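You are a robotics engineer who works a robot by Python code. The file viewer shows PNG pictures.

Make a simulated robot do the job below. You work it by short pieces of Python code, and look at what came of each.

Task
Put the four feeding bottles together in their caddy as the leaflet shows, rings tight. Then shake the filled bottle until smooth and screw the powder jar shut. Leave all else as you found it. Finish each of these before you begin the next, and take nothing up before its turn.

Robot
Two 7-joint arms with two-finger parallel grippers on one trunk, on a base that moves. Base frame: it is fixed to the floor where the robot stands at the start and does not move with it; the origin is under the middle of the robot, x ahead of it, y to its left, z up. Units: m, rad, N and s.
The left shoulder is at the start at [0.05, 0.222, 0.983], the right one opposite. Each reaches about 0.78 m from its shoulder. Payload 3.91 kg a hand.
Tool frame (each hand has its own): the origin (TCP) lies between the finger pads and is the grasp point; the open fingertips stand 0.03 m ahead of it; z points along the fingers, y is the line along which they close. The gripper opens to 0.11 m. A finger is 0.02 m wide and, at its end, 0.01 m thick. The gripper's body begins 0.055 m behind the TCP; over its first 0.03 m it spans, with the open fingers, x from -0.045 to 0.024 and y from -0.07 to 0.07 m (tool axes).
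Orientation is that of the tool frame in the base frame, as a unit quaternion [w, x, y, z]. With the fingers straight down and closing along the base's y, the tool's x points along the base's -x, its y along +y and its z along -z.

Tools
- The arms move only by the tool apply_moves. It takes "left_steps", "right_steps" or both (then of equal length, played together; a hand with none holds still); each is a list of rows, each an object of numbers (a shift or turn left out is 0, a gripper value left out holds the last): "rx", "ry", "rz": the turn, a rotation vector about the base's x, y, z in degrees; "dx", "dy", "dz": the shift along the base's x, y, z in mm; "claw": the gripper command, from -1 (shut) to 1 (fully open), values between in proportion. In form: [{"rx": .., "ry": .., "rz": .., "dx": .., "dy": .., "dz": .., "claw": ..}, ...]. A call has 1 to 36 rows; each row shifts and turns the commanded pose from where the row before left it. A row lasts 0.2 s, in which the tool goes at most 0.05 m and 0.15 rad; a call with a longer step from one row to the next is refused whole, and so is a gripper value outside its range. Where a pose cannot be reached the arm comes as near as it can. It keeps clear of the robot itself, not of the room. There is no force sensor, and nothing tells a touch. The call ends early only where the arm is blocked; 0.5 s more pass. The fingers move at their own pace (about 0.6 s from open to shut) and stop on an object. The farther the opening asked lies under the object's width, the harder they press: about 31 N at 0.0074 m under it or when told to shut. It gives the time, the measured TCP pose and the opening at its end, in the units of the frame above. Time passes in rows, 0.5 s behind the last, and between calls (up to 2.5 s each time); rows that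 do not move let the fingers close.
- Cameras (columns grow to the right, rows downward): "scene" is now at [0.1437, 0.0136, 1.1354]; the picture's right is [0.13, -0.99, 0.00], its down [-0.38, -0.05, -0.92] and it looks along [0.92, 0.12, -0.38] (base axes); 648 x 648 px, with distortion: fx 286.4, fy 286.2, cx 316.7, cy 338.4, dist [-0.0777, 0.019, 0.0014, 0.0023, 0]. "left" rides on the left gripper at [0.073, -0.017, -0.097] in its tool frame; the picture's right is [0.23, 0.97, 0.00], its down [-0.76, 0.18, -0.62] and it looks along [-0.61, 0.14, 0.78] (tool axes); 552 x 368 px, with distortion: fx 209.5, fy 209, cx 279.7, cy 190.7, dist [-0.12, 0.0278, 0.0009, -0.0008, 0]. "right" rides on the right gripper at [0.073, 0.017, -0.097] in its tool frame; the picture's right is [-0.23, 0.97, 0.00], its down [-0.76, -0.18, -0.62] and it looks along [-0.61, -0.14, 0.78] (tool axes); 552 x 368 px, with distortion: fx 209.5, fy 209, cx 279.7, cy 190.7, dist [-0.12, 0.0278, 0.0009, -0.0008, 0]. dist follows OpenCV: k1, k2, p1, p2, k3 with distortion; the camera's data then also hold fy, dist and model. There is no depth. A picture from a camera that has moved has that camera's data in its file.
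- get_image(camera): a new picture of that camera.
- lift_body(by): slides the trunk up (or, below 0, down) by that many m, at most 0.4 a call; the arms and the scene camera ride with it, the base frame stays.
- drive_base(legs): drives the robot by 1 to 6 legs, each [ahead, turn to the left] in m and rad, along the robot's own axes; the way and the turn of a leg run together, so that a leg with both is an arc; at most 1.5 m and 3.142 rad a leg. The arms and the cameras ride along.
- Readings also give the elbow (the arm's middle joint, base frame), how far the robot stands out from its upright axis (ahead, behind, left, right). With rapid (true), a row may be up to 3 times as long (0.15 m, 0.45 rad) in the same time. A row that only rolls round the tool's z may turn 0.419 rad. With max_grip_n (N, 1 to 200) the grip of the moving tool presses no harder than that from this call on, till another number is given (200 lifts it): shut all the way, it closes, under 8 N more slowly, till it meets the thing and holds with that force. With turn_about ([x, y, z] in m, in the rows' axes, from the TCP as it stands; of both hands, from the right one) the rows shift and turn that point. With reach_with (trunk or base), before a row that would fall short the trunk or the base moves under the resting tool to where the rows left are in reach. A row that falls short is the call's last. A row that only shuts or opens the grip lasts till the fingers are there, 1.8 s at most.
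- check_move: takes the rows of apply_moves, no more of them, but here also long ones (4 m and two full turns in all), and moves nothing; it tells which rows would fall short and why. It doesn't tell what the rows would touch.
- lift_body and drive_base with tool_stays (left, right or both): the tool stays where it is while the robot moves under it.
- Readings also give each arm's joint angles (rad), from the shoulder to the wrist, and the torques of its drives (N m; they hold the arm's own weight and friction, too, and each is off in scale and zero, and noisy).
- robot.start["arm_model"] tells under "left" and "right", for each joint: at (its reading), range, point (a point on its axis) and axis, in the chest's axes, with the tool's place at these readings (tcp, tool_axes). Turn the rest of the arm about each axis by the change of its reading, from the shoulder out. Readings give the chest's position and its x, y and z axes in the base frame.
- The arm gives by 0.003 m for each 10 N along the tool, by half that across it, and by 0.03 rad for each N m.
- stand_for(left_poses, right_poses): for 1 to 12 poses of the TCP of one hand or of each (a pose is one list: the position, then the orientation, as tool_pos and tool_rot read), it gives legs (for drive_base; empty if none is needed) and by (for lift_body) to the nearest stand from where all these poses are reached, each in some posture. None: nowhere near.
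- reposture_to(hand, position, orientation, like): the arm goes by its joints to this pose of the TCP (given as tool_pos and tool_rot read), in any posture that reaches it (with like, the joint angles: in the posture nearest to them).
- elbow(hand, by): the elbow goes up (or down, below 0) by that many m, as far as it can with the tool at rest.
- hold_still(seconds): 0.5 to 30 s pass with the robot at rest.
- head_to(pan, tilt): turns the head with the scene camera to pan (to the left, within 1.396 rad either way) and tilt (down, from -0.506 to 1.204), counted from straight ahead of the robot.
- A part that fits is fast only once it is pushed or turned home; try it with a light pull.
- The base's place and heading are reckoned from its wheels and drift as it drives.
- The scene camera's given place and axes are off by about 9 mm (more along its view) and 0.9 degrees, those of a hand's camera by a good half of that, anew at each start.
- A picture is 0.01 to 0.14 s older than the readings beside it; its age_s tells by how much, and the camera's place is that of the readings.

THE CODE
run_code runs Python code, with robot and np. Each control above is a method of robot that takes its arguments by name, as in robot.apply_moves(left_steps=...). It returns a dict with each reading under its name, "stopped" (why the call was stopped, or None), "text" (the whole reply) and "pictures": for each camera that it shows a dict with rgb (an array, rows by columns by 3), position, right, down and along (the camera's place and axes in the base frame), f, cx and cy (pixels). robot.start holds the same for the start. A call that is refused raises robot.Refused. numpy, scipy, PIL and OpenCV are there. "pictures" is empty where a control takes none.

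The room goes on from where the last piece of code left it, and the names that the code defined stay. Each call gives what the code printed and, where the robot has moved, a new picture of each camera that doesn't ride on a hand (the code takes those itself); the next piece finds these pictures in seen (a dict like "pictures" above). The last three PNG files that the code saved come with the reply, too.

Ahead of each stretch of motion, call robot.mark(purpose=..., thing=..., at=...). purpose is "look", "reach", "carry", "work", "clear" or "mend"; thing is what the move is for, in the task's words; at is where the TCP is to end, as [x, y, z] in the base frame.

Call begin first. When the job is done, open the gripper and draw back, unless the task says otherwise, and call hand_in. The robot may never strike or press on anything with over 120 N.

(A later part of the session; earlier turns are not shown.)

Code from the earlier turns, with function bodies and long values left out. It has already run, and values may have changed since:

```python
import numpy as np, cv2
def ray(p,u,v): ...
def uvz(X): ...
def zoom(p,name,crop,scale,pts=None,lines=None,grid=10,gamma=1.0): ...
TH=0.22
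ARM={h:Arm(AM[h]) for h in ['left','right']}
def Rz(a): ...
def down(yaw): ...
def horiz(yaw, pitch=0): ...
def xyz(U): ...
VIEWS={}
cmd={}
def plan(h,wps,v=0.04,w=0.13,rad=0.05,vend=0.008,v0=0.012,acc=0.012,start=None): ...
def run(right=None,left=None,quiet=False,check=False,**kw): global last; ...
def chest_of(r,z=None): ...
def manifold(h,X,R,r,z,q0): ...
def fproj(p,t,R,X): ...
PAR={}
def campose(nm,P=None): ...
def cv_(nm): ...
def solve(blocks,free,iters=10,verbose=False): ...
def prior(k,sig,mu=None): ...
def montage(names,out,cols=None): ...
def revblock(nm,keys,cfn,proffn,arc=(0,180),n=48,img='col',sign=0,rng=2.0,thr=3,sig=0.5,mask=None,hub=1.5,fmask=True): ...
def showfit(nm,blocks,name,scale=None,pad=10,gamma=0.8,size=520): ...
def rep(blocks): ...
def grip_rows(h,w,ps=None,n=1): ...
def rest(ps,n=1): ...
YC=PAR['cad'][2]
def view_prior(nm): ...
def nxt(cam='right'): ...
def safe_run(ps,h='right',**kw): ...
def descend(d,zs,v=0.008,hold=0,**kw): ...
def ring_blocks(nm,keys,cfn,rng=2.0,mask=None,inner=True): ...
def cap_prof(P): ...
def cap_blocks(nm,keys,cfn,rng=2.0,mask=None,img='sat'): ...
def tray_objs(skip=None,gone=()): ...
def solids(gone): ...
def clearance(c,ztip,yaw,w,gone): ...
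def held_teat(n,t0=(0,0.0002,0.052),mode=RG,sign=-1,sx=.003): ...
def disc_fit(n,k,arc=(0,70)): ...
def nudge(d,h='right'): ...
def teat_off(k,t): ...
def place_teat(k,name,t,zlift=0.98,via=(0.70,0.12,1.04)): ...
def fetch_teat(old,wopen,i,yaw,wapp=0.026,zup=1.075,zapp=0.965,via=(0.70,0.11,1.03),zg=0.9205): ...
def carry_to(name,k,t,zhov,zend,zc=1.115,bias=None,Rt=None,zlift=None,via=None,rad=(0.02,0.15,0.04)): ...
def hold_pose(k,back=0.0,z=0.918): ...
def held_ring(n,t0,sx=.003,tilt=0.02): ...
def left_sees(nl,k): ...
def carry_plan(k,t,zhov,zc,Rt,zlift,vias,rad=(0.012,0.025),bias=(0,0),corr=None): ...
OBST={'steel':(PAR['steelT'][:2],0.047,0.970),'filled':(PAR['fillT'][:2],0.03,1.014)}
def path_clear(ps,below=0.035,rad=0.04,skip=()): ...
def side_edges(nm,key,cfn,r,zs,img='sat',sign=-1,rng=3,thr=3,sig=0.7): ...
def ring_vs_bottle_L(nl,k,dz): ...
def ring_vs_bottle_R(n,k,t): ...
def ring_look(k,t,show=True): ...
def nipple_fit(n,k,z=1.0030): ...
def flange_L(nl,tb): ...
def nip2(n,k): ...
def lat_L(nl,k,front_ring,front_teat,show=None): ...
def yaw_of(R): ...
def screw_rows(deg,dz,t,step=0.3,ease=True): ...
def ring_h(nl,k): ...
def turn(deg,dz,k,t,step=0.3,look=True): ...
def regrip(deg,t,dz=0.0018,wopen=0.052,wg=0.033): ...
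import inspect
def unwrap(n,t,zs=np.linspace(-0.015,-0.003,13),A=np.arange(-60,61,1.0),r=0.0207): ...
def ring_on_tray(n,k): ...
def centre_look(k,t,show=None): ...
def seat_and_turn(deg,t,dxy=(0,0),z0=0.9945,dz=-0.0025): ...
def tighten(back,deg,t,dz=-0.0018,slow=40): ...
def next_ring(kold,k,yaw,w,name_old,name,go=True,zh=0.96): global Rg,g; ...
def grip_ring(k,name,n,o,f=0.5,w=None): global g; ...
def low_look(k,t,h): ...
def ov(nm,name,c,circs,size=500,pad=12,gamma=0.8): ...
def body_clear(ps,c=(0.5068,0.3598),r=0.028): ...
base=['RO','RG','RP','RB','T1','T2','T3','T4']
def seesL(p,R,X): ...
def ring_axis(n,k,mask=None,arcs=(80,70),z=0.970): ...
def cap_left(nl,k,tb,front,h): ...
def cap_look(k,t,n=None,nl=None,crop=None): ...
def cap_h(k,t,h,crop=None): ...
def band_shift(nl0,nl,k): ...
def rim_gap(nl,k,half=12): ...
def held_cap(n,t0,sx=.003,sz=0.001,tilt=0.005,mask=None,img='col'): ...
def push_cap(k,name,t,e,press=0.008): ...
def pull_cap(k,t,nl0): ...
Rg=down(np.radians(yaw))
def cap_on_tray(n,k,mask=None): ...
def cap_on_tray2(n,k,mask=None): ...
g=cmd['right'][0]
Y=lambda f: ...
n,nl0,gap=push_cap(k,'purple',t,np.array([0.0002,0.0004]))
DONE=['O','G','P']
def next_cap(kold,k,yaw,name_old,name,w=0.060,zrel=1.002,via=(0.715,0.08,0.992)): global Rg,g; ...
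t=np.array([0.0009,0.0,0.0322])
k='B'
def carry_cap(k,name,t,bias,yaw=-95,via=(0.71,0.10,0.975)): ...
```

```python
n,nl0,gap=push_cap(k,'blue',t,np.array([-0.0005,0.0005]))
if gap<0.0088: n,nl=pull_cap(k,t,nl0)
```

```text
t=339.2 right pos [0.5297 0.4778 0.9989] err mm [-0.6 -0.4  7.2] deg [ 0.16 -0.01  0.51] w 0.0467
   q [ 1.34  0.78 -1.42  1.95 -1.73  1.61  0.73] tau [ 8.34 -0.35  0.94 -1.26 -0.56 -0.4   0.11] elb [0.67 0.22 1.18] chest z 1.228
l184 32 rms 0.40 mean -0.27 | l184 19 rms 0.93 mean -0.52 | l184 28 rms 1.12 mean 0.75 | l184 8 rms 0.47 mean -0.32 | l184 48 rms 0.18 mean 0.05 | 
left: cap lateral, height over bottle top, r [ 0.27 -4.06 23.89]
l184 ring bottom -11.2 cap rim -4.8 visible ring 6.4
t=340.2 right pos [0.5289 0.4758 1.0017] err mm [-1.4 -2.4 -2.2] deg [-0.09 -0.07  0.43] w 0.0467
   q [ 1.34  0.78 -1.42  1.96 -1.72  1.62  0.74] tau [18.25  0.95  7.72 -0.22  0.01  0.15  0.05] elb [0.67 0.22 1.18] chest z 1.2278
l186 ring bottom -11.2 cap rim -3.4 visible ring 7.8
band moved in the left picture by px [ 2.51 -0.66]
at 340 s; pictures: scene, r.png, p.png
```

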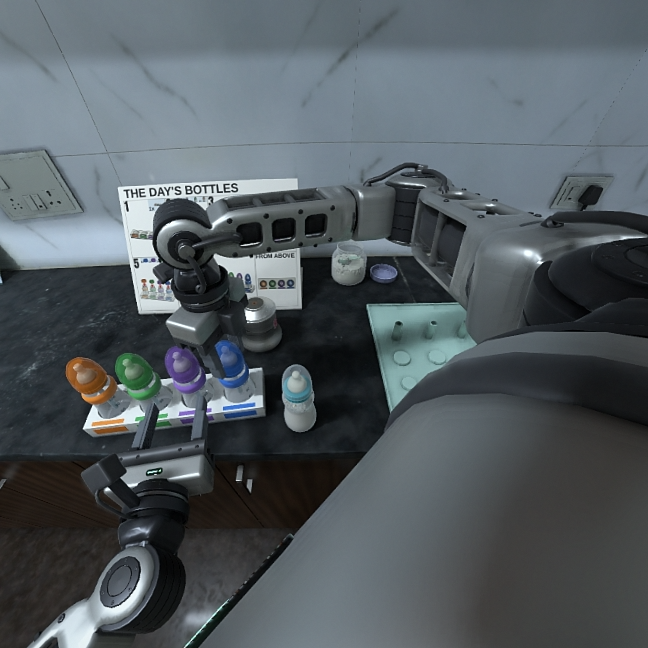

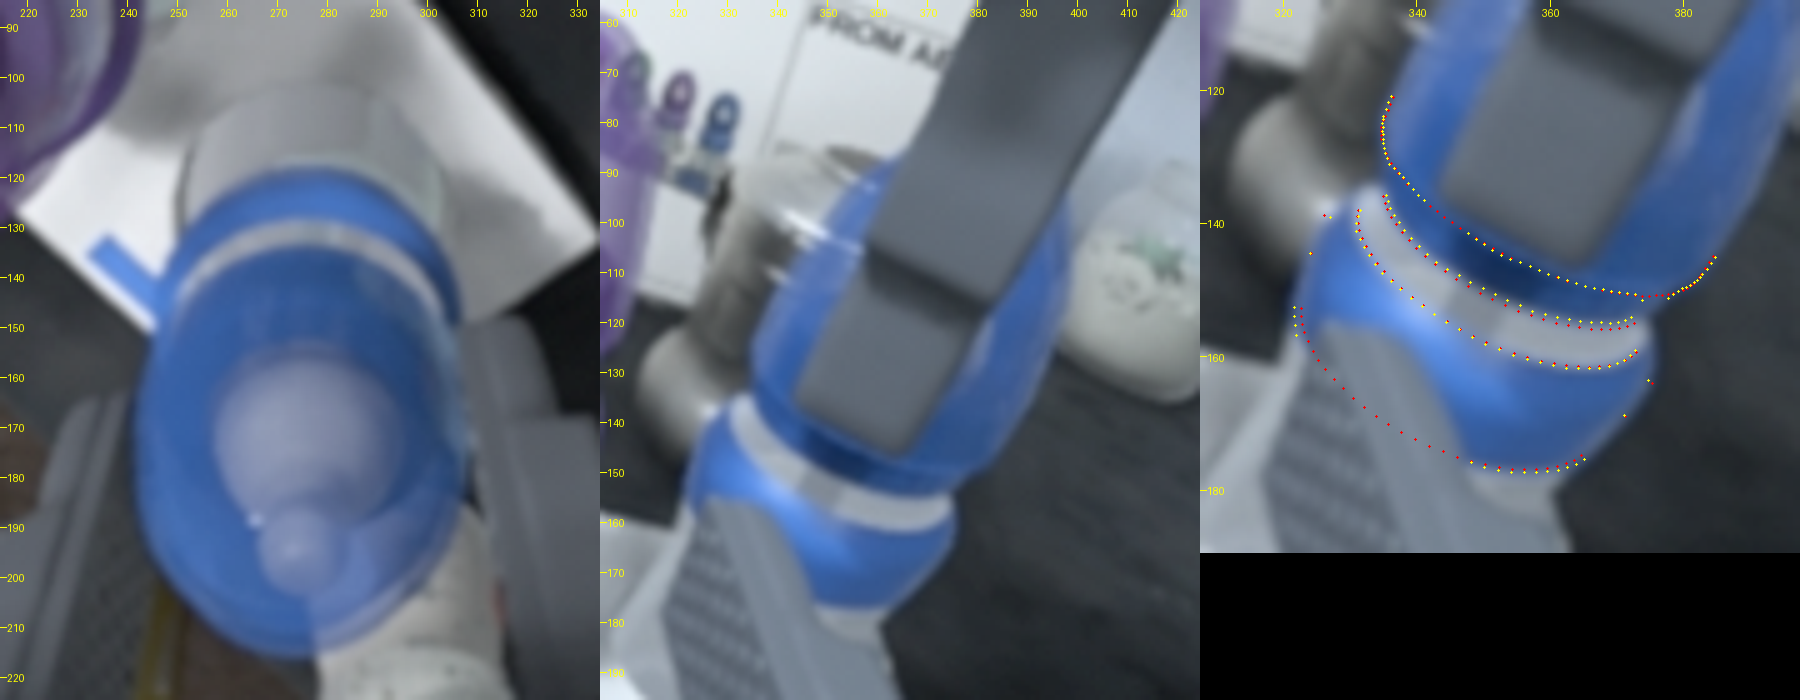

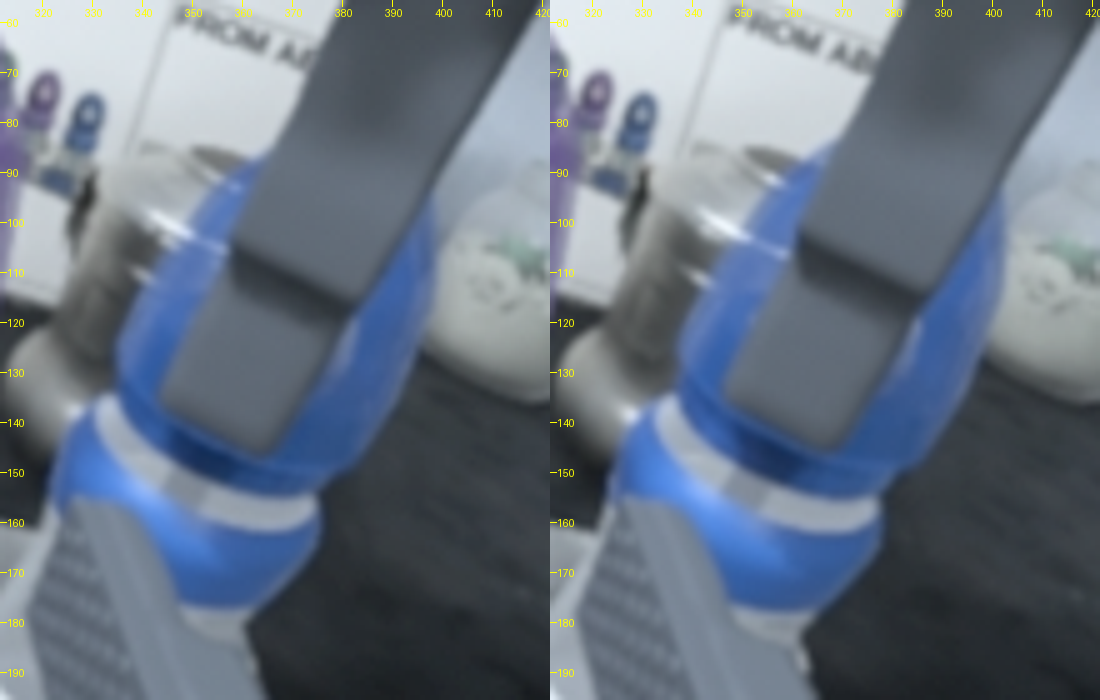

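```python
def patch_shift(a,b,crop,mask=None):
    A=cv2.cvtColor(VIEWS[a]['rgb'],cv2.COLOR_RGB2GRAY).astype(np.float32);B=cv2.cvtColor(VIEWS[b]['rgb'],cv2.COLOR_RGB2GRAY).astype(np.float32)
    x0,y0,x1,y1=crop;W=np.array([[1,0,x0],[0,1,y0]],np.float32)
    cc,W=cv2.findTransformECC(A[y0:y1,x0:x1].copy(),B,W,cv2.MOTION_TRANSLATION,(3,100,1e-5),None,3);return W[:,2]-[x0,y0],cc
def lift_of(a,b,k,crop):
    s,cc=patch_shift(a,b,crop);s0,c0=patch_shift(a,b,(75,155,150,205));X=np.r_[PAR['B'+k],0.95];C=campose(a)[0];u=X-C;u[2]=0;u/=np.linalg.norm(u)
    f=lambda d:(fproj(VIEWS[a],*campose(a),(X+d*1e-3)[None])-fproj(VIEWS[a],*campose(a),X[None]))[0]
    J=np.array([f(np.array([0,0,1.])),f(np.array([-u[1],u[0],0]))]).T
    print(k,a,b,'px',s.round(2),round(cc,3),'caddy',s0.round(2),'-> up, lateral mm',np.linalg.solve(J,s-s0).round(2))
lift_of('l182','l186','B',(345,156,382,182));lift_of('l182','l184','B',(345,156,382,182))
lift_of('l174','l178','P',(243,136,305,164));lift_of('l174','l176','P',(243,136,305,164))
lift_of('l163','l167','G',(160,116,205,146));lift_of('l163','l165','G',(160,116,205,146))
```

```text
B l182 l186 px [1.18 0.11] 0.981 caddy [0.08 0.19] -> up, lateral mm [ 0.61 -0.89]
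B l182 l184 px [-0.83 -0.42] 0.975 caddy [ 0.17 -0.13] -> up, lateral mm [-0.22  0.98]
P l174 l178 px [ 0.09 -0.3 ] 0.966 caddy [0.01 0.16] -> up, lateral mm [0.48 0.03]
P l174 l176 px [-1.36 -0.25] 0.984 caddy [ 0.02 -0.08] -> up, lateral mm [-0.21  1.26]
G l163 l167 px [-0.75 -0.69] 0.898 caddy [-0.05  0.06] -> up, lateral mm [0.7  0.58]
G l163 l165 px [-1.09 -0.39] 0.908 caddy [-0.03 -0.02] -> up, lateral mm [0.32 0.9 ]
at 340 s; pictures: none, as the robot has not moved
```

```python
r=descend(np.zeros(2),[0.9675+t[2]-0.006],v=0.007);n=nxt();nl=nxt('left');rim_gap(nl,k);rim_gap(nl,'P');rim_gap(nl,'G');rim_gap(nl,'O')
cr=(315,90,415,190)
for i,q in enumerate([nl0,'l186',nl]): zoom(VIEWS[q],f'a{i}.png',cr,6,gamma=0.8)
montage(['a0.png','a1.png','a2.png'],'p.png')
```

```text
t=340.8 right pos [0.5286 0.4772 1.0016] err mm [-1.7 -1.   7.9] deg [ 0.23 -0.1   0.43] w 0.0467
   q [ 1.34  0.78 -1.42  1.95 -1.73  1.62  0.73] tau [ 8.48  0.05  1.22 -1.27 -0.46 -0.4   0.09] elb [0.67 0.22 1.18] chest z 1.2291
l188 ring bottom -11.4 cap rim -3.8 visible ring 7.6
l188 ring bottom -11.4 cap rim -4.0 visible ring 7.4
l188 ring bottom -11.6 cap rim -4.2 visible ring 7.4
l188 ring bottom -11.6 cap rim -3.8 visible ring 7.8
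at 341 s; pictures: scene, p.png
```

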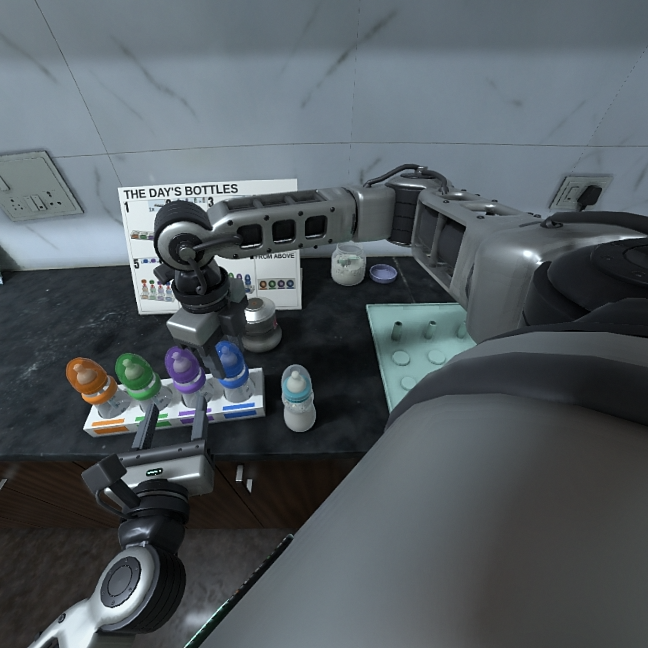

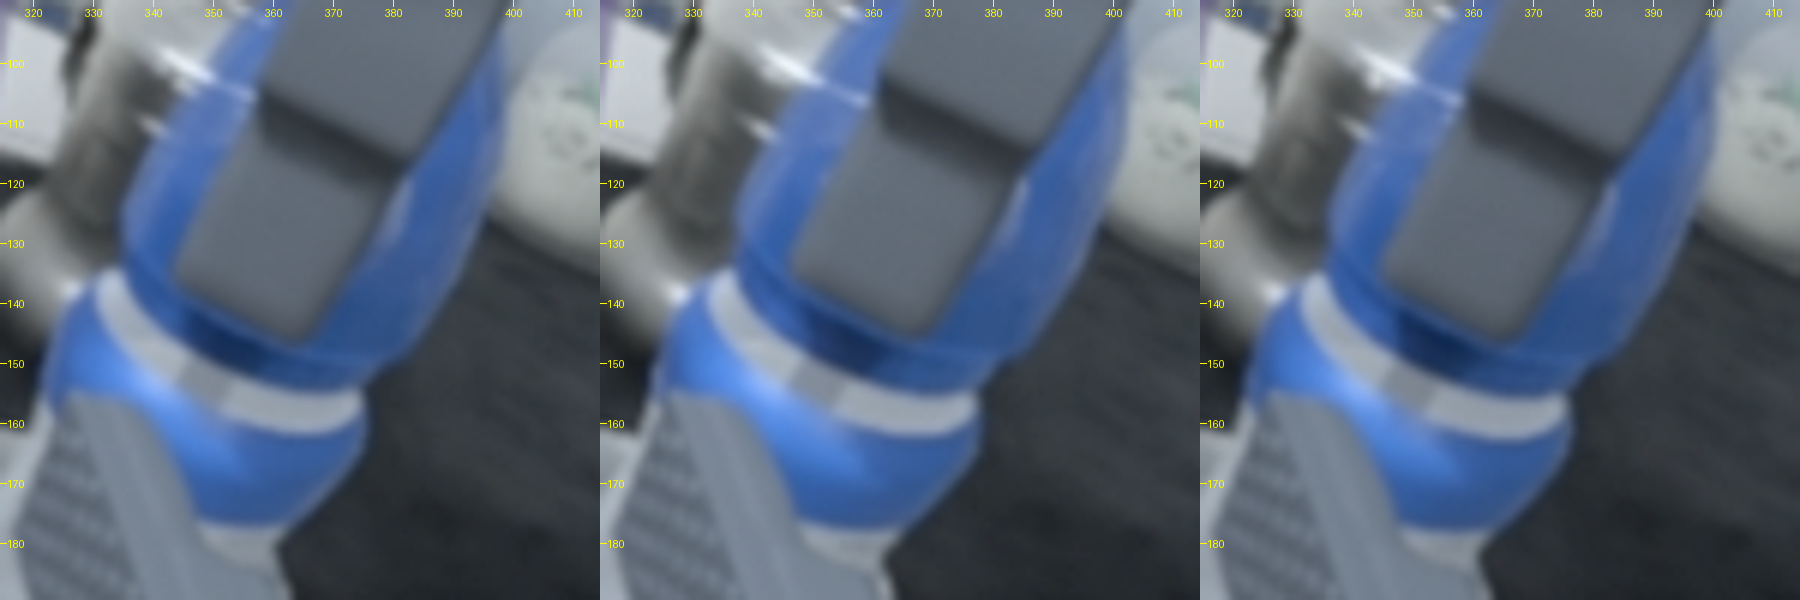

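```python
X=np.array([[0.99,0.275,0.90]])
L=[]
for nm,p in VIEWS.items():
    try: tt,R=campose(nm)
    except Exception as e: continue
    Xc=(X[0]-tt)@R
    if Xc[2]<0.05 or np.hypot(*Xc[:2])>1.45*Xc[2]: continue
    uv=fproj(p,tt,R,X)[0];h,w=p['rgb'].shape[:2]
    if 10<uv[0]<w-10 and 10<uv[1]<(h-10 if p['cam']=='scene' else 245): L.append((nm,uv.round().tolist(),round(float(np.linalg.norm(X[0]-tt)),2),tt.round(2).tolist()))
seenp=set()
for l in L:
    key=(l[0][0],tuple(np.round(l[3],1)),round(l[1][0]/30))
    if key in seenp: continue
    seenp.add(key);print(l)
```

```text
('s0', [261.0, 295.0], 0.92, [0.14, 0.01, 1.12])
('sA', [464.0, 266.0], 0.93, [0.11, 0.06, 1.11])
('sB', [344.0, 267.0], 0.99, [0.12, 0.03, 1.3])
('sC', [200.0, 80.0], 1.01, [0.09, -0.0, 1.26])
('sD', [368.0, 247.0], 0.82, [0.27, 0.28, 1.29])
('rB', [392.0, 236.0], 0.85, [0.32, 0.03, 1.36])
('rD', [68.0, 179.0], 0.86, [0.31, 0.52, 1.37])
('r2', [373.0, 231.0], 0.49, [0.6, 0.21, 1.19])
('r3', [507.0, 86.0], 0.35, [0.78, 0.12, 1.14])
('r7', [417.0, 199.0], 0.31, [0.75, 0.27, 1.09])
('r13', [473.0, 157.0], 0.31, [0.76, 0.2, 1.09])
('r16', [443.0, 218.0], 0.37, [0.68, 0.26, 1.09])
('r22', [497.0, 184.0], 0.36, [0.7, 0.18, 1.09])
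('l53', [449.0, 143.0], 0.86, [0.26, 0.67, 1.11])
('l55', [477.0, 120.0], 0.78, [0.32, 0.66, 1.0])
('l57', [491.0, 126.0], 0.75, [0.36, 0.68, 1.0])
('l101', [457.0, 113.0], 0.73, [0.34, 0.59, 1.0])
('l103', [470.0, 120.0], 0.7, [0.38, 0.6, 1.0])
('l115', [463.0, 114.0], 0.7, [0.38, 0.6, 1.0])
('l117', [435.0, 105.0], 0.68, [0.36, 0.52, 1.0])
('l119', [447.0, 111.0], 0.65, [0.41, 0.53, 1.0])
('l133', [396.0, 88.0], 0.64, [0.38, 0.46, 1.0])
('l149', [430.0, 119.0], 0.71, [0.34, 0.5, 1.04])
at 341 s; pictures: none, as the robot has not moved
```

```python
def around(nm,X,name,half,size=600,gamma=0.8):
    u=fproj(VIEWS[nm],*campose(nm),np.array([X]))[0];d=np.linalg.norm(np.array(X)-campose(nm)[0]);h=int(half/d*VIEWS[nm]['f']*1.25)
    zoom(VIEWS[nm],name,(int(u[0])-h,int(u[1])-h,int(u[0])+h,int(u[1])+h),size/(2*h),gamma=gamma,grid=10 if h<50 else 20)
ns=['r3','r7','r13','sD','s52','l133']
for i,nm in enumerate(ns): around(nm,[0.99,0.28,0.905],f'a{i}.png',0.11,640)
montage([f'a{i}.png' for i in range(6)],'r.png',3)
print([ (nm,campose(nm)[0].round(2)) for nm in ['r29','r3','r7','r13']])
```

```text
[('r29', array([0.73, 0.03, 1.09])), ('r3', array([0.78, 0.12, 1.14])), ('r7', array([0.75, 0.27, 1.09])), ('r13', array([0.76, 0.2 , 1.09]))]
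at 341 s; pictures: r.png
```

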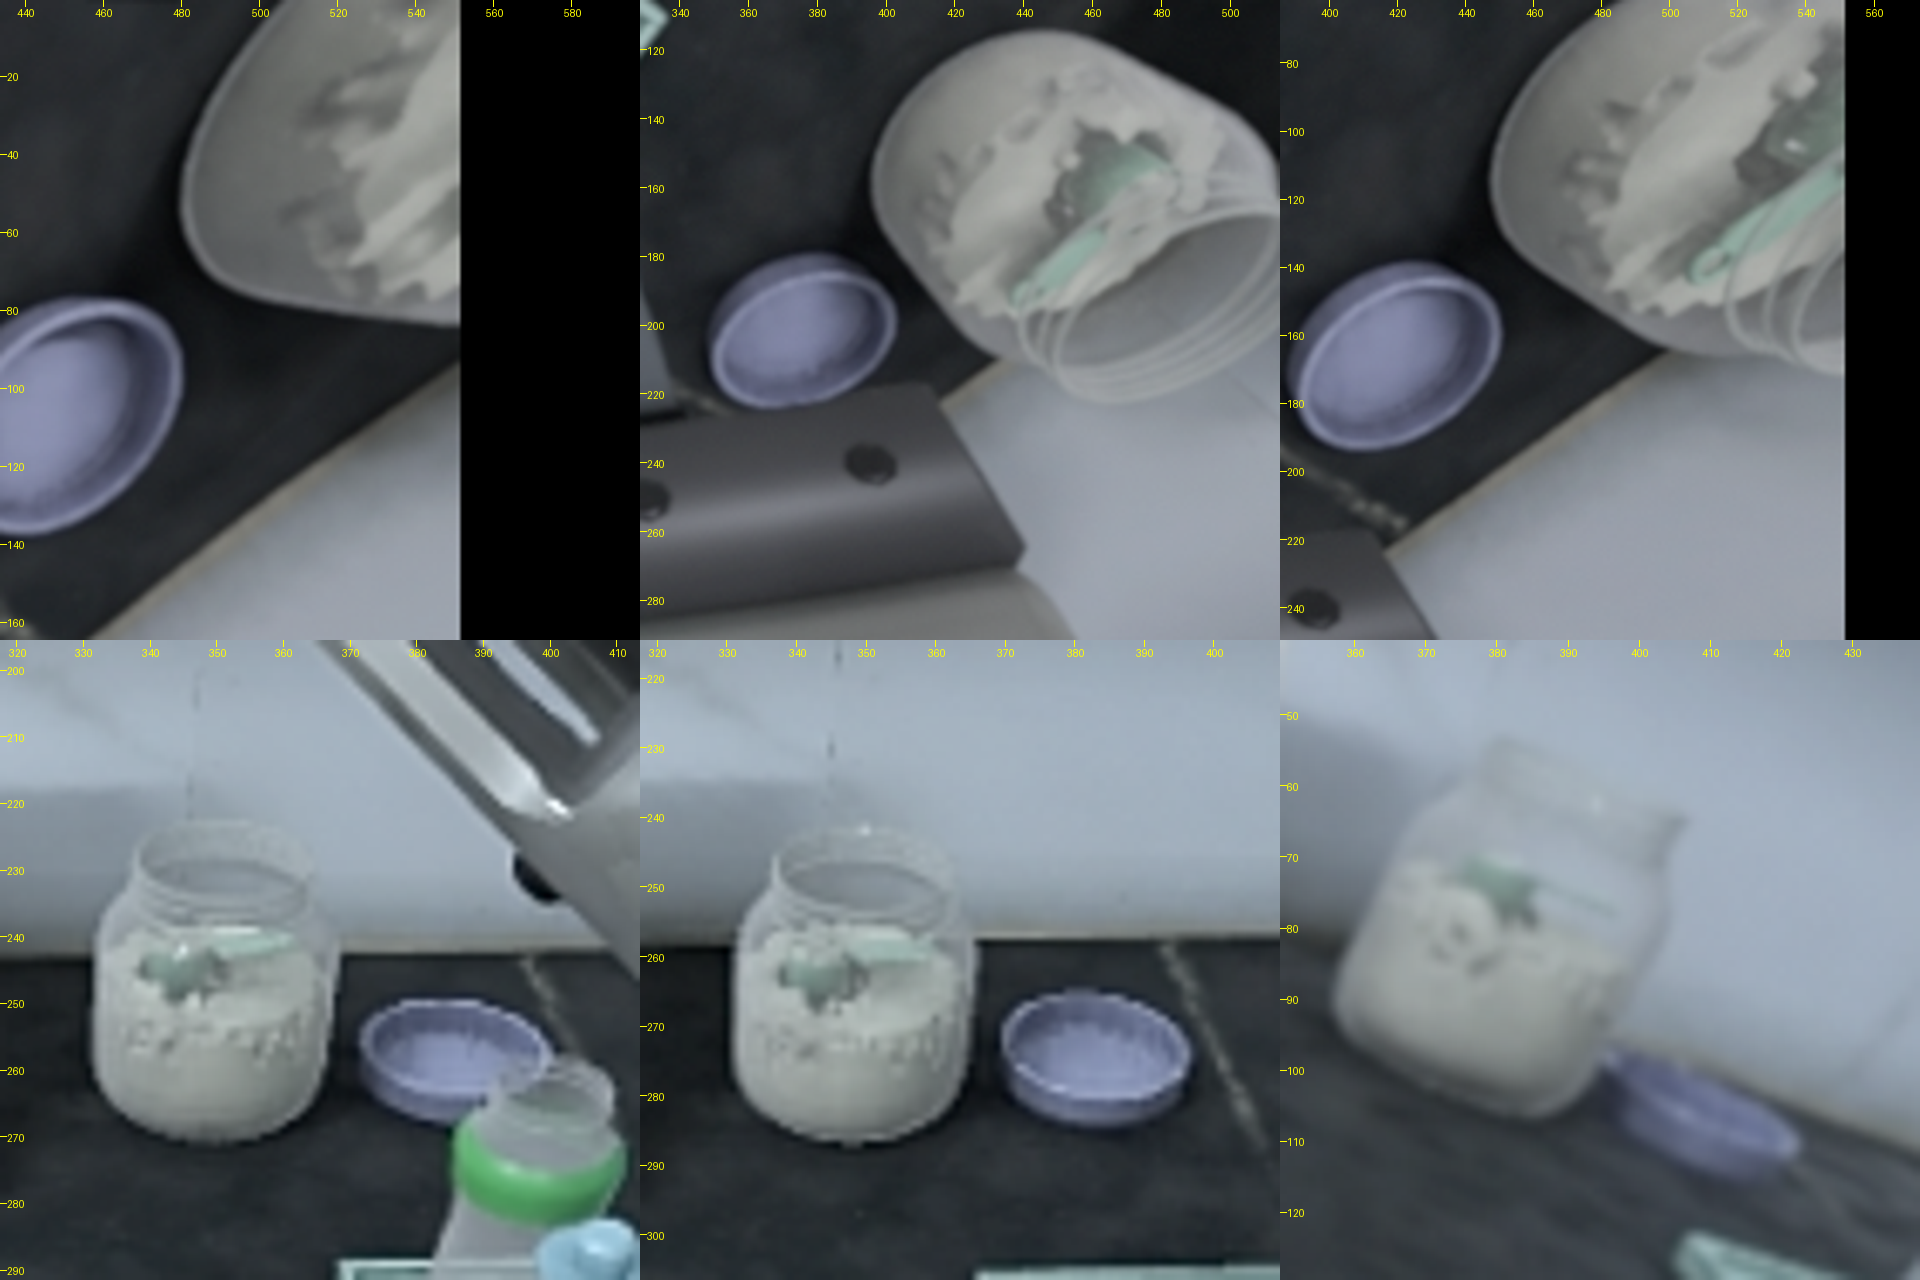

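```python
def trip(obs):
    A=np.zeros((3,3));b=np.zeros(3)
    for nm,u,v in obs:
        o,d=ray(cv_(nm),u,v);M=np.eye(3)-np.outer(d,d);A+=M;b+=M@o
    return np.linalg.solve(A,b)
c=trip([('r7',376,204),('r13',419,168),('s52',383,272.5),('l133',409,104.5)]);print('lid rim centre',c,uvz(c))
ZC=0.8655
PAR['lid']=c[:2].copy();PAR['sh_lid']=np.array([0.0375,0.0155,0.0365,0.0345])   # rim r, height, base r, inner r
lc=lambda P:np.r_[P['lid'],ZC]
lid_prof=lambda P:[[P['sh_lid'][2],0.001],[P['sh_lid'][0],P['sh_lid'][1]]]
VL=['r3','r7','r13','r29','s52','s1','r22','r16','l133','l149']
for it in range(5):
    Bk=[]
    for nm in VL:
        try: Bk.append(revblock(nm,['lid','sh_lid'],lc,lid_prof,arc=(0,180),n=48,img=[0,0,1],sign=-1,rng=4 if it<2 else 2,thr=5))
        except Exception as e: print(nm,e)
    Bk+=[revblock(nm,['lid','sh_lid'],lc,lambda P:[P['sh_lid'][3],P['sh_lid'][1]],arc=(0,180),n=48,img=[0,0,1],sign=1,rng=1.5,thr=4) for nm in['r3','r13','r7']] if it>1 else []
    sd=solve(Bk+[prior('sh_lid',[.005,.005,.005,.005],[0.0375,0.0155,0.0365,0.0345])],['lid','sh_lid'],3)
rep(Bk);print(PAR['lid'],uvz(np.r_[PAR['lid'],0]),PAR['sh_lid'],sd)
for i,nm in enumerate(['r3','r7','r13','r29','s52','l133']): showfit(nm,Bk,f'a{i}.png',size=500)
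montage([f'a{i}.png' for i in range(6)],'r.png',3)
```

```text
lid rim centre [0.9844 0.225  0.8766] [1.0098 0.0048 0.8766]
r3 40 rms 1.11 mean 0.32 | r7 33 rms 0.73 mean -0.10 | r13 43 rms 0.40 mean 0.08 | r29 9 rms 1.56 mean -1.05 | s52 39 rms 0.46 mean -0.23 | s1 36 rms 0.56 mean -0.35 | r22 36 rms 0.95 mean 0.03 | r16 17 rms 0.66 mean -0.24 | l133 25 rms 0.73 mean -0.48 | l149 34 rms 0.85 mean -0.54 | r3 47 rms 0.84 mean -0.31 | r13 48 rms 0.44 mean -0.02 | r7 38 rms 0.82 mean 0.30 | 
[0.9885 0.2244] [1.0136 0.0032 0.    ] [0.0391 0.0103 0.0402 0.0344] {'lid': array([0.0002, 0.0001]), 'sh_lid': array([0.0001, 0.0002, 0.0001, 0.0001])}
at 341 s; pictures: r.png
```

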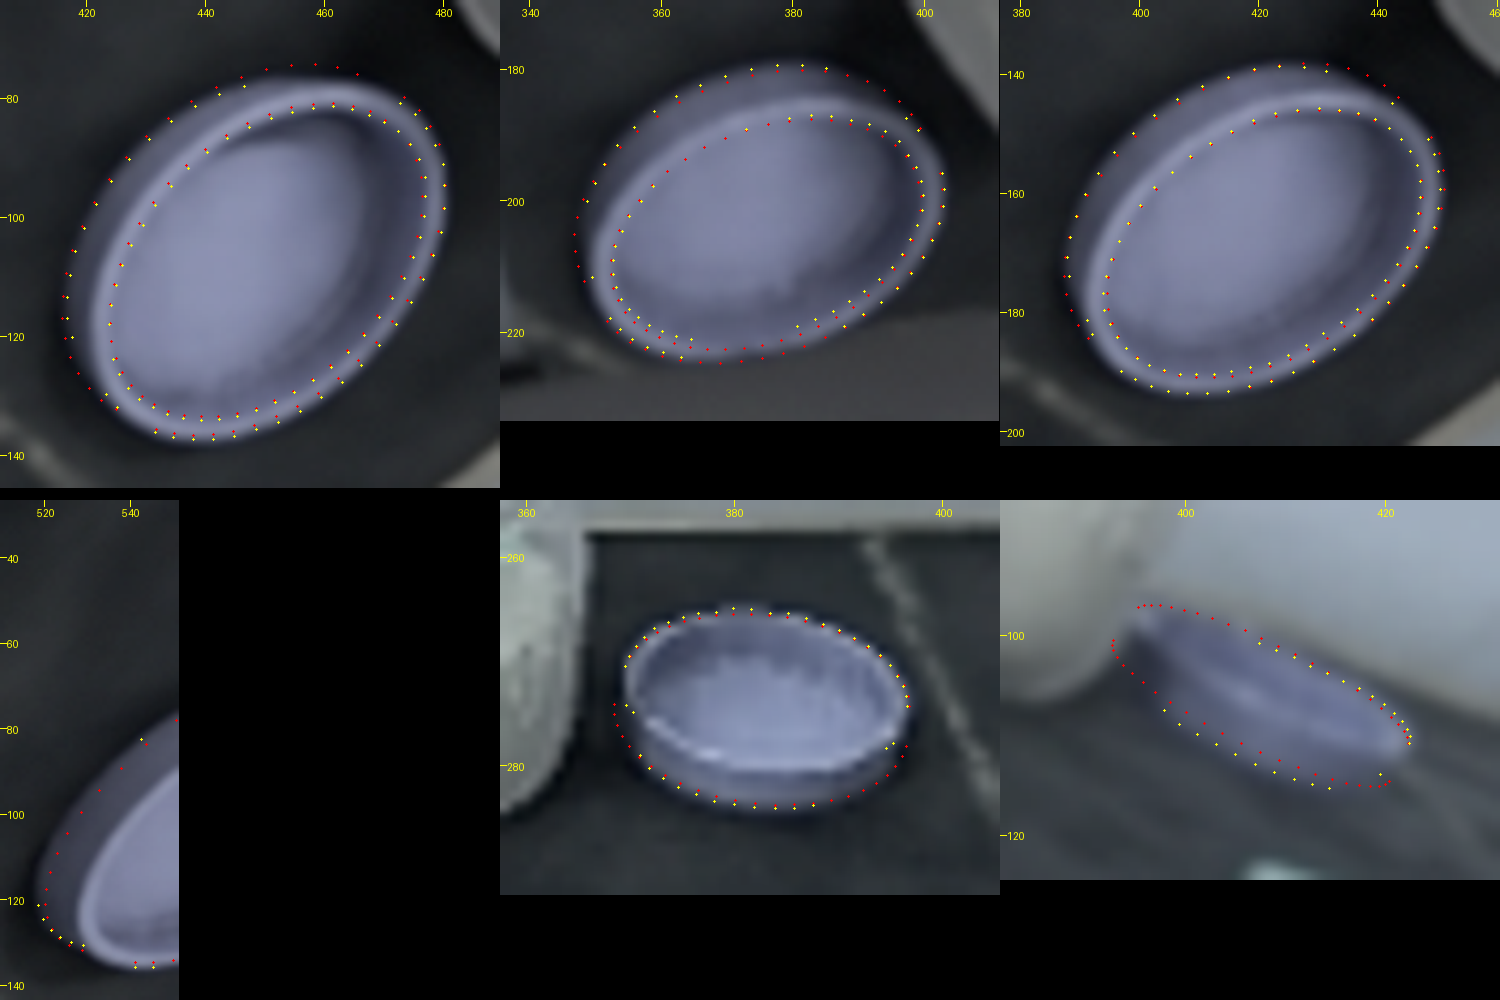

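```python
PAR['lid']=np.r_[PAR['lid'][:2],0.862];PAR['sh_lid']=np.array([0.0385,0.015,0.0378,0.0345]);lc=lambda P:P['lid']
for it in range(4):
    Bk=[revblock(nm,['lid','sh_lid'],lc,lid_prof,arc=(0,180),n=48,img=[0,0,1],sign=-1,rng=3 if it<2 else 2,thr=4) for nm in VL]
    Bk+=[revblock(nm,['lid','sh_lid'],lc,lambda P:[P['sh_lid'][3],P['sh_lid'][1]],arc=(0,180),n=48,img=[0,0,1],sign=1,rng=1.5,thr=4) for nm in['r3','r13','r7']]
    sd=solve(Bk+[(['sh_lid'],lambda P:np.array([(P['sh_lid'][0]-P['sh_lid'][2]-0.0005)/0.00003]),None)]+[view_prior(nm) for nm in VL if 'v_'+nm in PAR],['lid','sh_lid'],3)
rep(Bk);print(PAR['lid'],uvz(PAR['lid']),PAR['sh_lid'])
# jar
PAR['jr']=np.r_[0.965,0.322,PAR['lid'][2]];PAR['sh_jar']=np.array([0.048,0.078,0.033,0.112])
jar_prof=lambda P:[[P['sh_jar'][0]-0.004,0],[P['sh_jar'][0]-0.001,0.003],[P['sh_jar'][0],0.007],[P['sh_jar'][0],P['sh_jar'][1]*0.5],[P['sh_jar'][0],P['sh_jar'][1]]]
def jar_ov(nm,name,size=600):
    s=PAR['sh_jar'];ov(nm,name,PAR['jr'],[(s[0],0.005),(s[0],s[1]),(s[2],s[3])],size)
c=trip([('r7',481,190),('s52',350,248),('sD',351,229),('l133',392,60)]);print('jar rim centre',c)
PAR['jr'][:2]=c[:2];PAR['sh_jar'][3]=c[2]-PAR['jr'][2]
for i,nm in enumerate(['r7','r13','r16','s52','l133','l149']): jar_ov(nm,f'a{i}.png')
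montage([f'a{i}.png' for i in range(6)],'r.png',3)
```

```text
r3 45 rms 0.77 mean 0.02 | r7 36 rms 0.46 mean -0.07 | r13 46 rms 0.36 mean 0.09 | r29 17 rms 0.71 mean -0.48 | s52 39 rms 0.30 mean 0.00 | s1 36 rms 0.27 mean -0.08 | r22 40 rms 0.48 mean -0.02 | r16 20 rms 0.44 mean 0.29 | l133 29 rms 0.35 mean 0.05 | l149 40 rms 0.71 mean -0.18 | r3 47 rms 0.28 mean -0.00 | r13 48 rms 0.60 mean -0.06 | r7 37 rms 0.68 mean 0.20 | 
[0.9899 0.2244 0.8615] [1.015  0.0029 0.8615] [0.0391 0.0133 0.0386 0.0347]
jar rim centre [0.9585 0.3239 0.9585]
at 341 s; pictures: r.png
```

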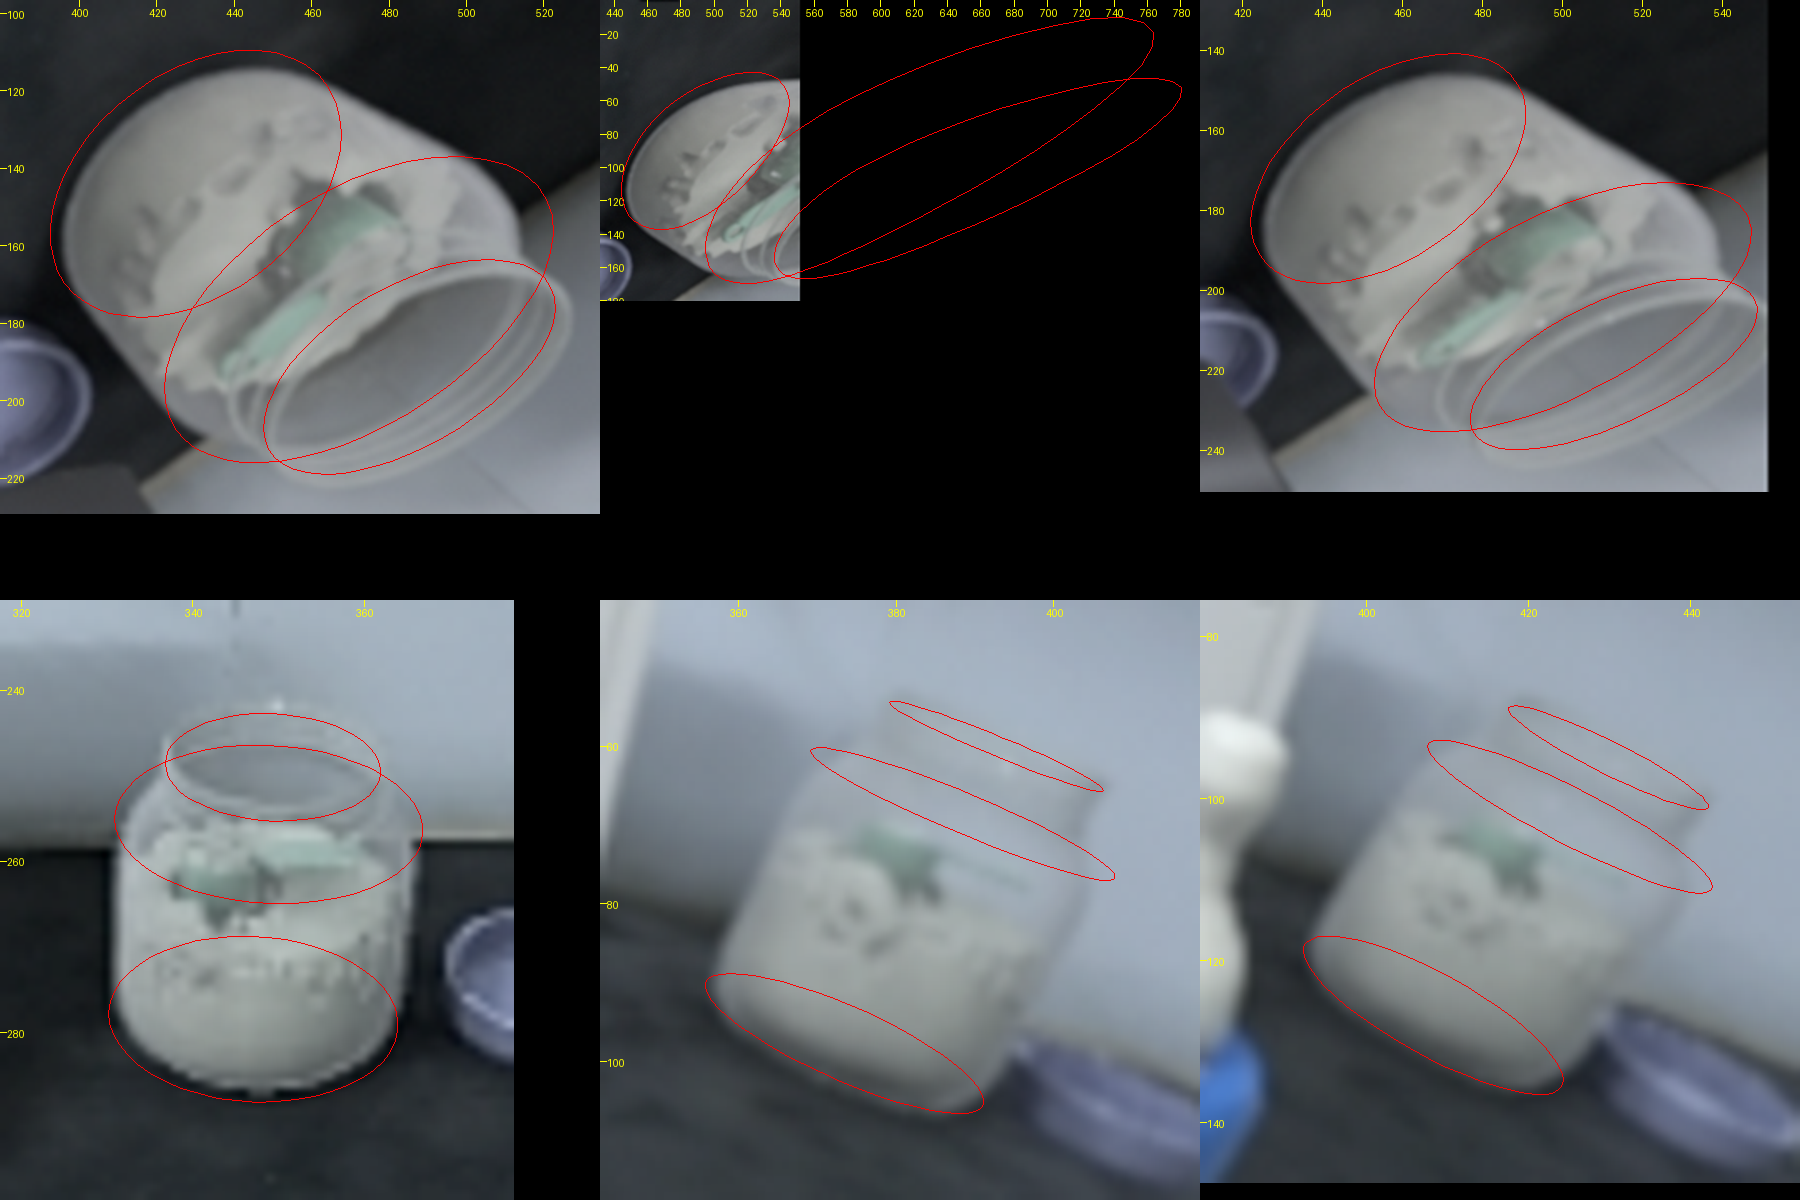

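```python
PAR['jr']=np.r_[0.9625,0.3225,0.863];PAR['sh_jar']=np.array([0.047,0.066,0.034,0.098])
def jar_prof(P):
    s=P['sh_jar'];return [[s[0]-0.005,0],[s[0]-0.0015,0.0025],[s[0],0.007]]+[[s[0],z] for z in np.linspace(0.015,s[1],5)]
VJ=['r7','r13','r16','r22','r3','s52','s1','l133','l149']
for it in range(5):
    rg=4 if it<2 else 2
    Bk=[revblock(nm,['jr','sh_jar'],lambda P:P['jr'],jar_prof,arc=(0,86),n=72,img='lum',sign=-1,rng=rg,thr=8) for nm in VJ]
    Bk+=[side_edges(nm,'jr',lambda P:P['jr'],lambda P:P['sh_jar'][0],np.linspace(0.012,0.055,8),img='lum',sign=-1,rng=rg,thr=8) for nm in VJ]
    Bk=[(d+['sh_jar'] if 'sh_jar' not in d else d,f,h) for d,f,h in Bk]
    Bk+=[revblock(nm,['jr','sh_jar'],lambda P:P['jr'],lambda P:[P['sh_jar'][2],P['sh_jar'][3]],arc=(80,180),n=72,img='lum',sign=-1,rng=rg,thr=1.5) for nm in['r7','r16']]
    sd=solve(Bk+[prior('sh_jar',[.003,.0001,.002,.003],[0.047,0.066,0.034,0.098])],['jr','sh_jar'],3)
rep(Bk);print(PAR['jr'],uvz(PAR['jr']),PAR['sh_jar'],'gap to lid',np.linalg.norm(PAR['jr'][:2]-PAR['lid'][:2])-PAR['sh_jar'][0]-PAR['sh_lid'][0])
for i,nm in enumerate(['r7','r16','s52','l133']): jar_ov(nm,f'a{i}.png')
montage([f'a{i}.png' for i in range(4)],'r.png',2)
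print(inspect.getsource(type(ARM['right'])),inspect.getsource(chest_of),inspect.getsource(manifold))
```

```text
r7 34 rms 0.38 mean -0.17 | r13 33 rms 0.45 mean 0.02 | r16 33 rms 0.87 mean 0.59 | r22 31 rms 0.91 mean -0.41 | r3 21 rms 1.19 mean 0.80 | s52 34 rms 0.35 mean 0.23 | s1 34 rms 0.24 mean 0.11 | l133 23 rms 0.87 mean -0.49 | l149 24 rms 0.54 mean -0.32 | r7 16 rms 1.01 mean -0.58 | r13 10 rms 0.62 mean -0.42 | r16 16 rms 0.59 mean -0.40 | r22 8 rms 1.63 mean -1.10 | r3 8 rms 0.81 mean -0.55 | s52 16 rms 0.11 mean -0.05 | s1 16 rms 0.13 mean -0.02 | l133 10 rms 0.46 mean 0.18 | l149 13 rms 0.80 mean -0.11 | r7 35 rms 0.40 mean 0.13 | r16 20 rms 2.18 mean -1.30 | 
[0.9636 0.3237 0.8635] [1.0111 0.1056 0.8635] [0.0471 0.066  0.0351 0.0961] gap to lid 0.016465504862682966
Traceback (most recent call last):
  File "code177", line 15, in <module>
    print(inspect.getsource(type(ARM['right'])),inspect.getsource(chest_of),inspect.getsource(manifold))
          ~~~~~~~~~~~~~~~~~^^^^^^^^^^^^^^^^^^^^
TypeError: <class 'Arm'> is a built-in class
at 341 s; pictures: r.png
```

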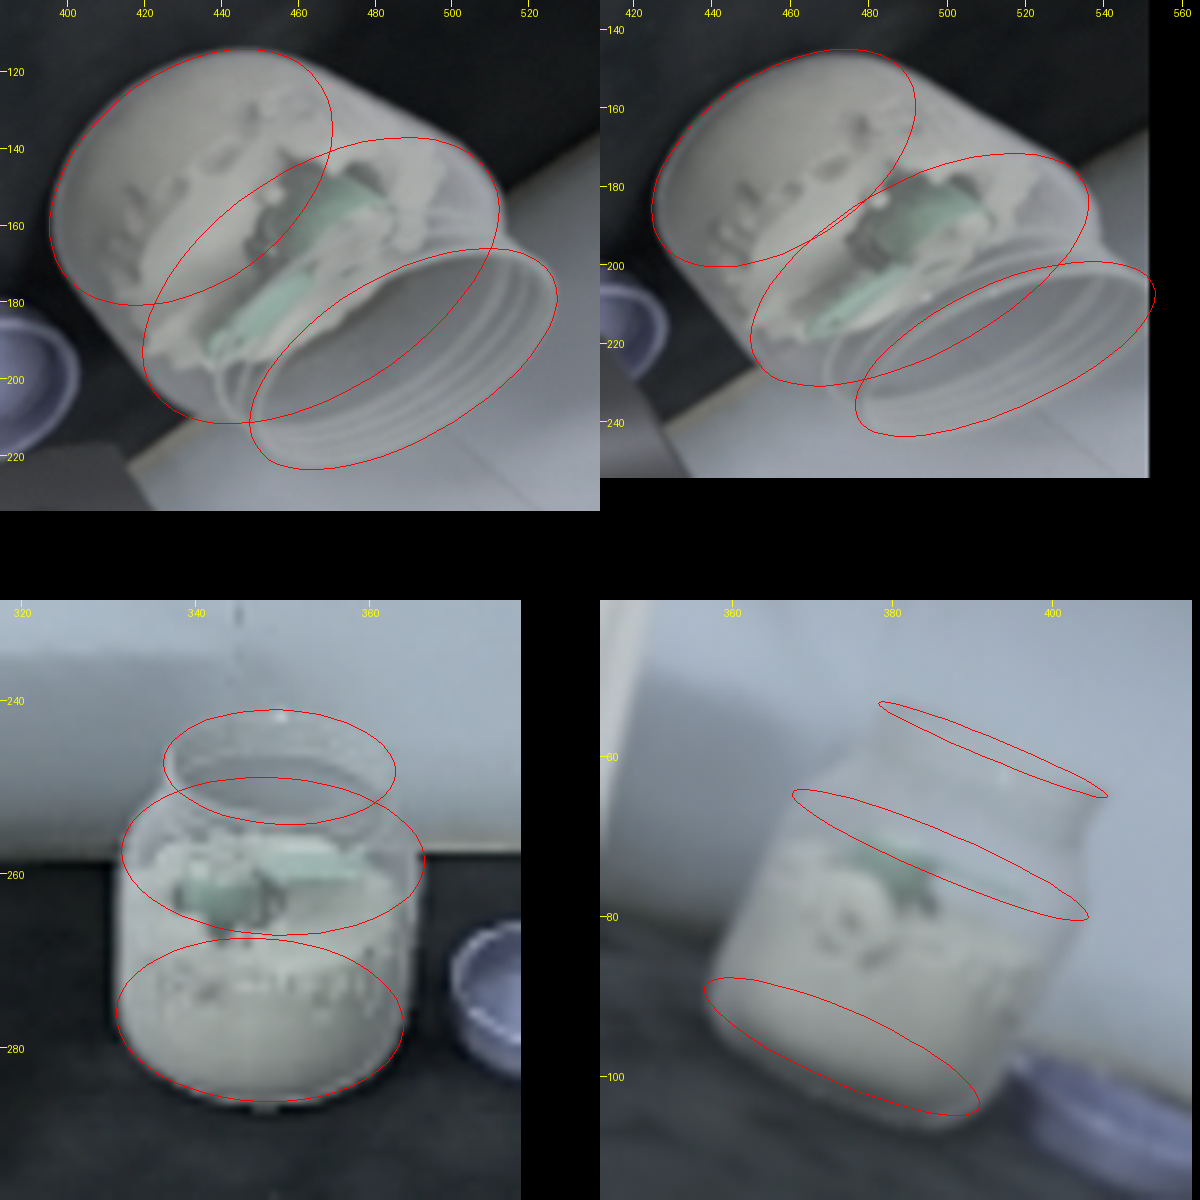

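```python
FB=np.array([0.5068,0.3598])
def hand_pts(p,R,w,cam='left'):
    """points on the surface of fingers, body and camera"""
    P=[]
    for s in(1,-1):
        for z in np.arange(-0.055,0.0301,0.005):
            th=0.0105 if z>0.008 else 0.016
            for x in(-0.0102,0,0.0102):
                for y in(w/2,w/2+th): P.append([x,s*y,z])
    for z in(-0.055,-0.07,-0.085):
        for x in(-0.045,-0.022,0,0.024):
            for y in np.linspace(-0.07,0.07,11): P.append([x,y,z])
    sy=-1 if cam=='left' else 1
    for x in(0.05,0.1):
        for y in(-0.025,0,0.025):
            for z in(-0.075,-0.125): P.append([x,y+sy*0.017,z])
    for z in(-0.11,-0.15,-0.19):
        for a in np.arange(0,6.28,0.5): P.append([0.05*np.cos(a),0.05*np.sin(a),z])
    return p+np.array(P)@R.T
def d_rev(P,c,prof):
    prof=np.array(prof);r=np.linalg.norm(P[:,:2]-c,axis=1);z=np.clip(P[:,2],prof[0,1],prof[-1,1])
    return np.hypot(np.maximum(r-np.interp(z,prof[:,1],prof[:,0]),0),P[:,2]-z).min() if (r-np.interp(z,prof[:,1],prof[:,0])+1e3*np.abs(P[:,2]-z)).min()>0 else (r-np.interp(z,prof[:,1],prof[:,0])+1e3*np.abs(P[:,2]-z)).min()
bprof=[(0.0275,0.8655),(0.0275,0.89),(0.0235,0.915),(0.0265,0.945),(0.024,0.985),(0.012,1.014)]
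fprof=[(0.0278,0.8655),(0.0278,0.885),(0.0235,0.912),(0.0262,0.937),(0.024,0.978),(0.012,1.007)]
CC=(PAR['BO']+PAR['BB'])/2
def d_box(P,c,yaw,hx,hy,zt):
    q=(P[:,:2]-c)@Rz(yaw)[:2,:2];return np.sqrt(np.maximum(abs(q[:,0])-hx,0)**2+np.maximum(abs(q[:,1])-hy,0)**2+np.maximum(P[:,2]-zt,0)**2).min()
def world_clear(ps,h,start=None,skip=(),extra=None):
    st=start or cmd[h];out={};prev=st
    for q in ps:
        for f in(0.33,0.66,1.0):
            p=prev[0]+(q[0]-prev[0])*f;R=q[1] if f>0.5 else prev[1];P=hand_pts(p,R,q[2],h);U=P@Rz(TH)
            d={'B'+j:d_rev(P,PAR['B'+j],bprof) for j in 'OGPB'};d['filled']=d_rev(P,FB,fprof);d['caddy']=d_box(P,CC,YC,0.042,0.158,0.895)
            d['steel']=d_rev(P,OBST['steel'][0],[(0.047,0.8655),(0.047,0.97)]);d['counter']=np.hypot(np.maximum(0.515-U[:,0],0),np.maximum(U[:,2]-0.8655,0)).min()
            d['wall']=(1.19-U[:,0]).min()
            for i in range(1,5): d[f'Q{i}']=d_rev(P,PAR[f'V{i}'],[(0.009,0.868),(0.009,0.913)])
            for kx,(c,prof) in (extra or {}).items(): d[kx]=d_rev(P,c,prof)
            for kx,v in d.items():
                if kx not in skip: out[kx]=min(out.get(kx,9),v)
        prev=q
    return {kx:round(float(v)*1000) for kx,v in sorted(out.items(),key=lambda x:x[1])[:6]}
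for yw in(0.0,-0.12,-0.25):
    RF=horiz(yw,0.12);DF=RF[:,2];gF=np.r_[FB,0.912]-0.012*DF
    psL=plan('left',[(gF-0.072*DF+[0,0,0.008],RF,0.078),(gF,RF,0.078)],v=0.03,rad=0.02,vend=0.005)
    print(yw,len(psL),world_clear(psL,'left'));r=run(left=psL+plan('left',[(gF+[0,0,0.27],RF,0.036)],start=psL[-1]),check=True)
```

```text
0.0 11 {'counter': 10, 'caddy': 12, 'filled': 14, 'BB': 41, 'BP': 43, 'BG': 44}
22 rows: left hand would fall short: row 18, 19, 20, 21, 22 (row 18: joint 5 at its end (1 is at the shoulder); short by 0.015 m and 0.0 rad; another posture of the arm reaches the last pose; with reach_with the robot looks for a place from which the rows are in reach)
-0.12 10 {'caddy': 10, 'counter': 10, 'filled': 14, 'BB': 41, 'BP': 42, 'BG': 44}
21 rows: left hand would fall short: row 17, 18, 19, 20, 21 (row 17: joint 5 at its end (1 is at the shoulder); short by 0.022 m and 0.0 rad; another posture of the arm reaches the last pose; with reach_with the robot looks for a place from which the rows are in reach)
-0.25 10 {'caddy': 10, 'counter': 10, 'filled': 14, 'BB': 39, 'BP': 39, 'BG': 44}
21 rows: every row is in reach
at 341 s; pictures: scene
```

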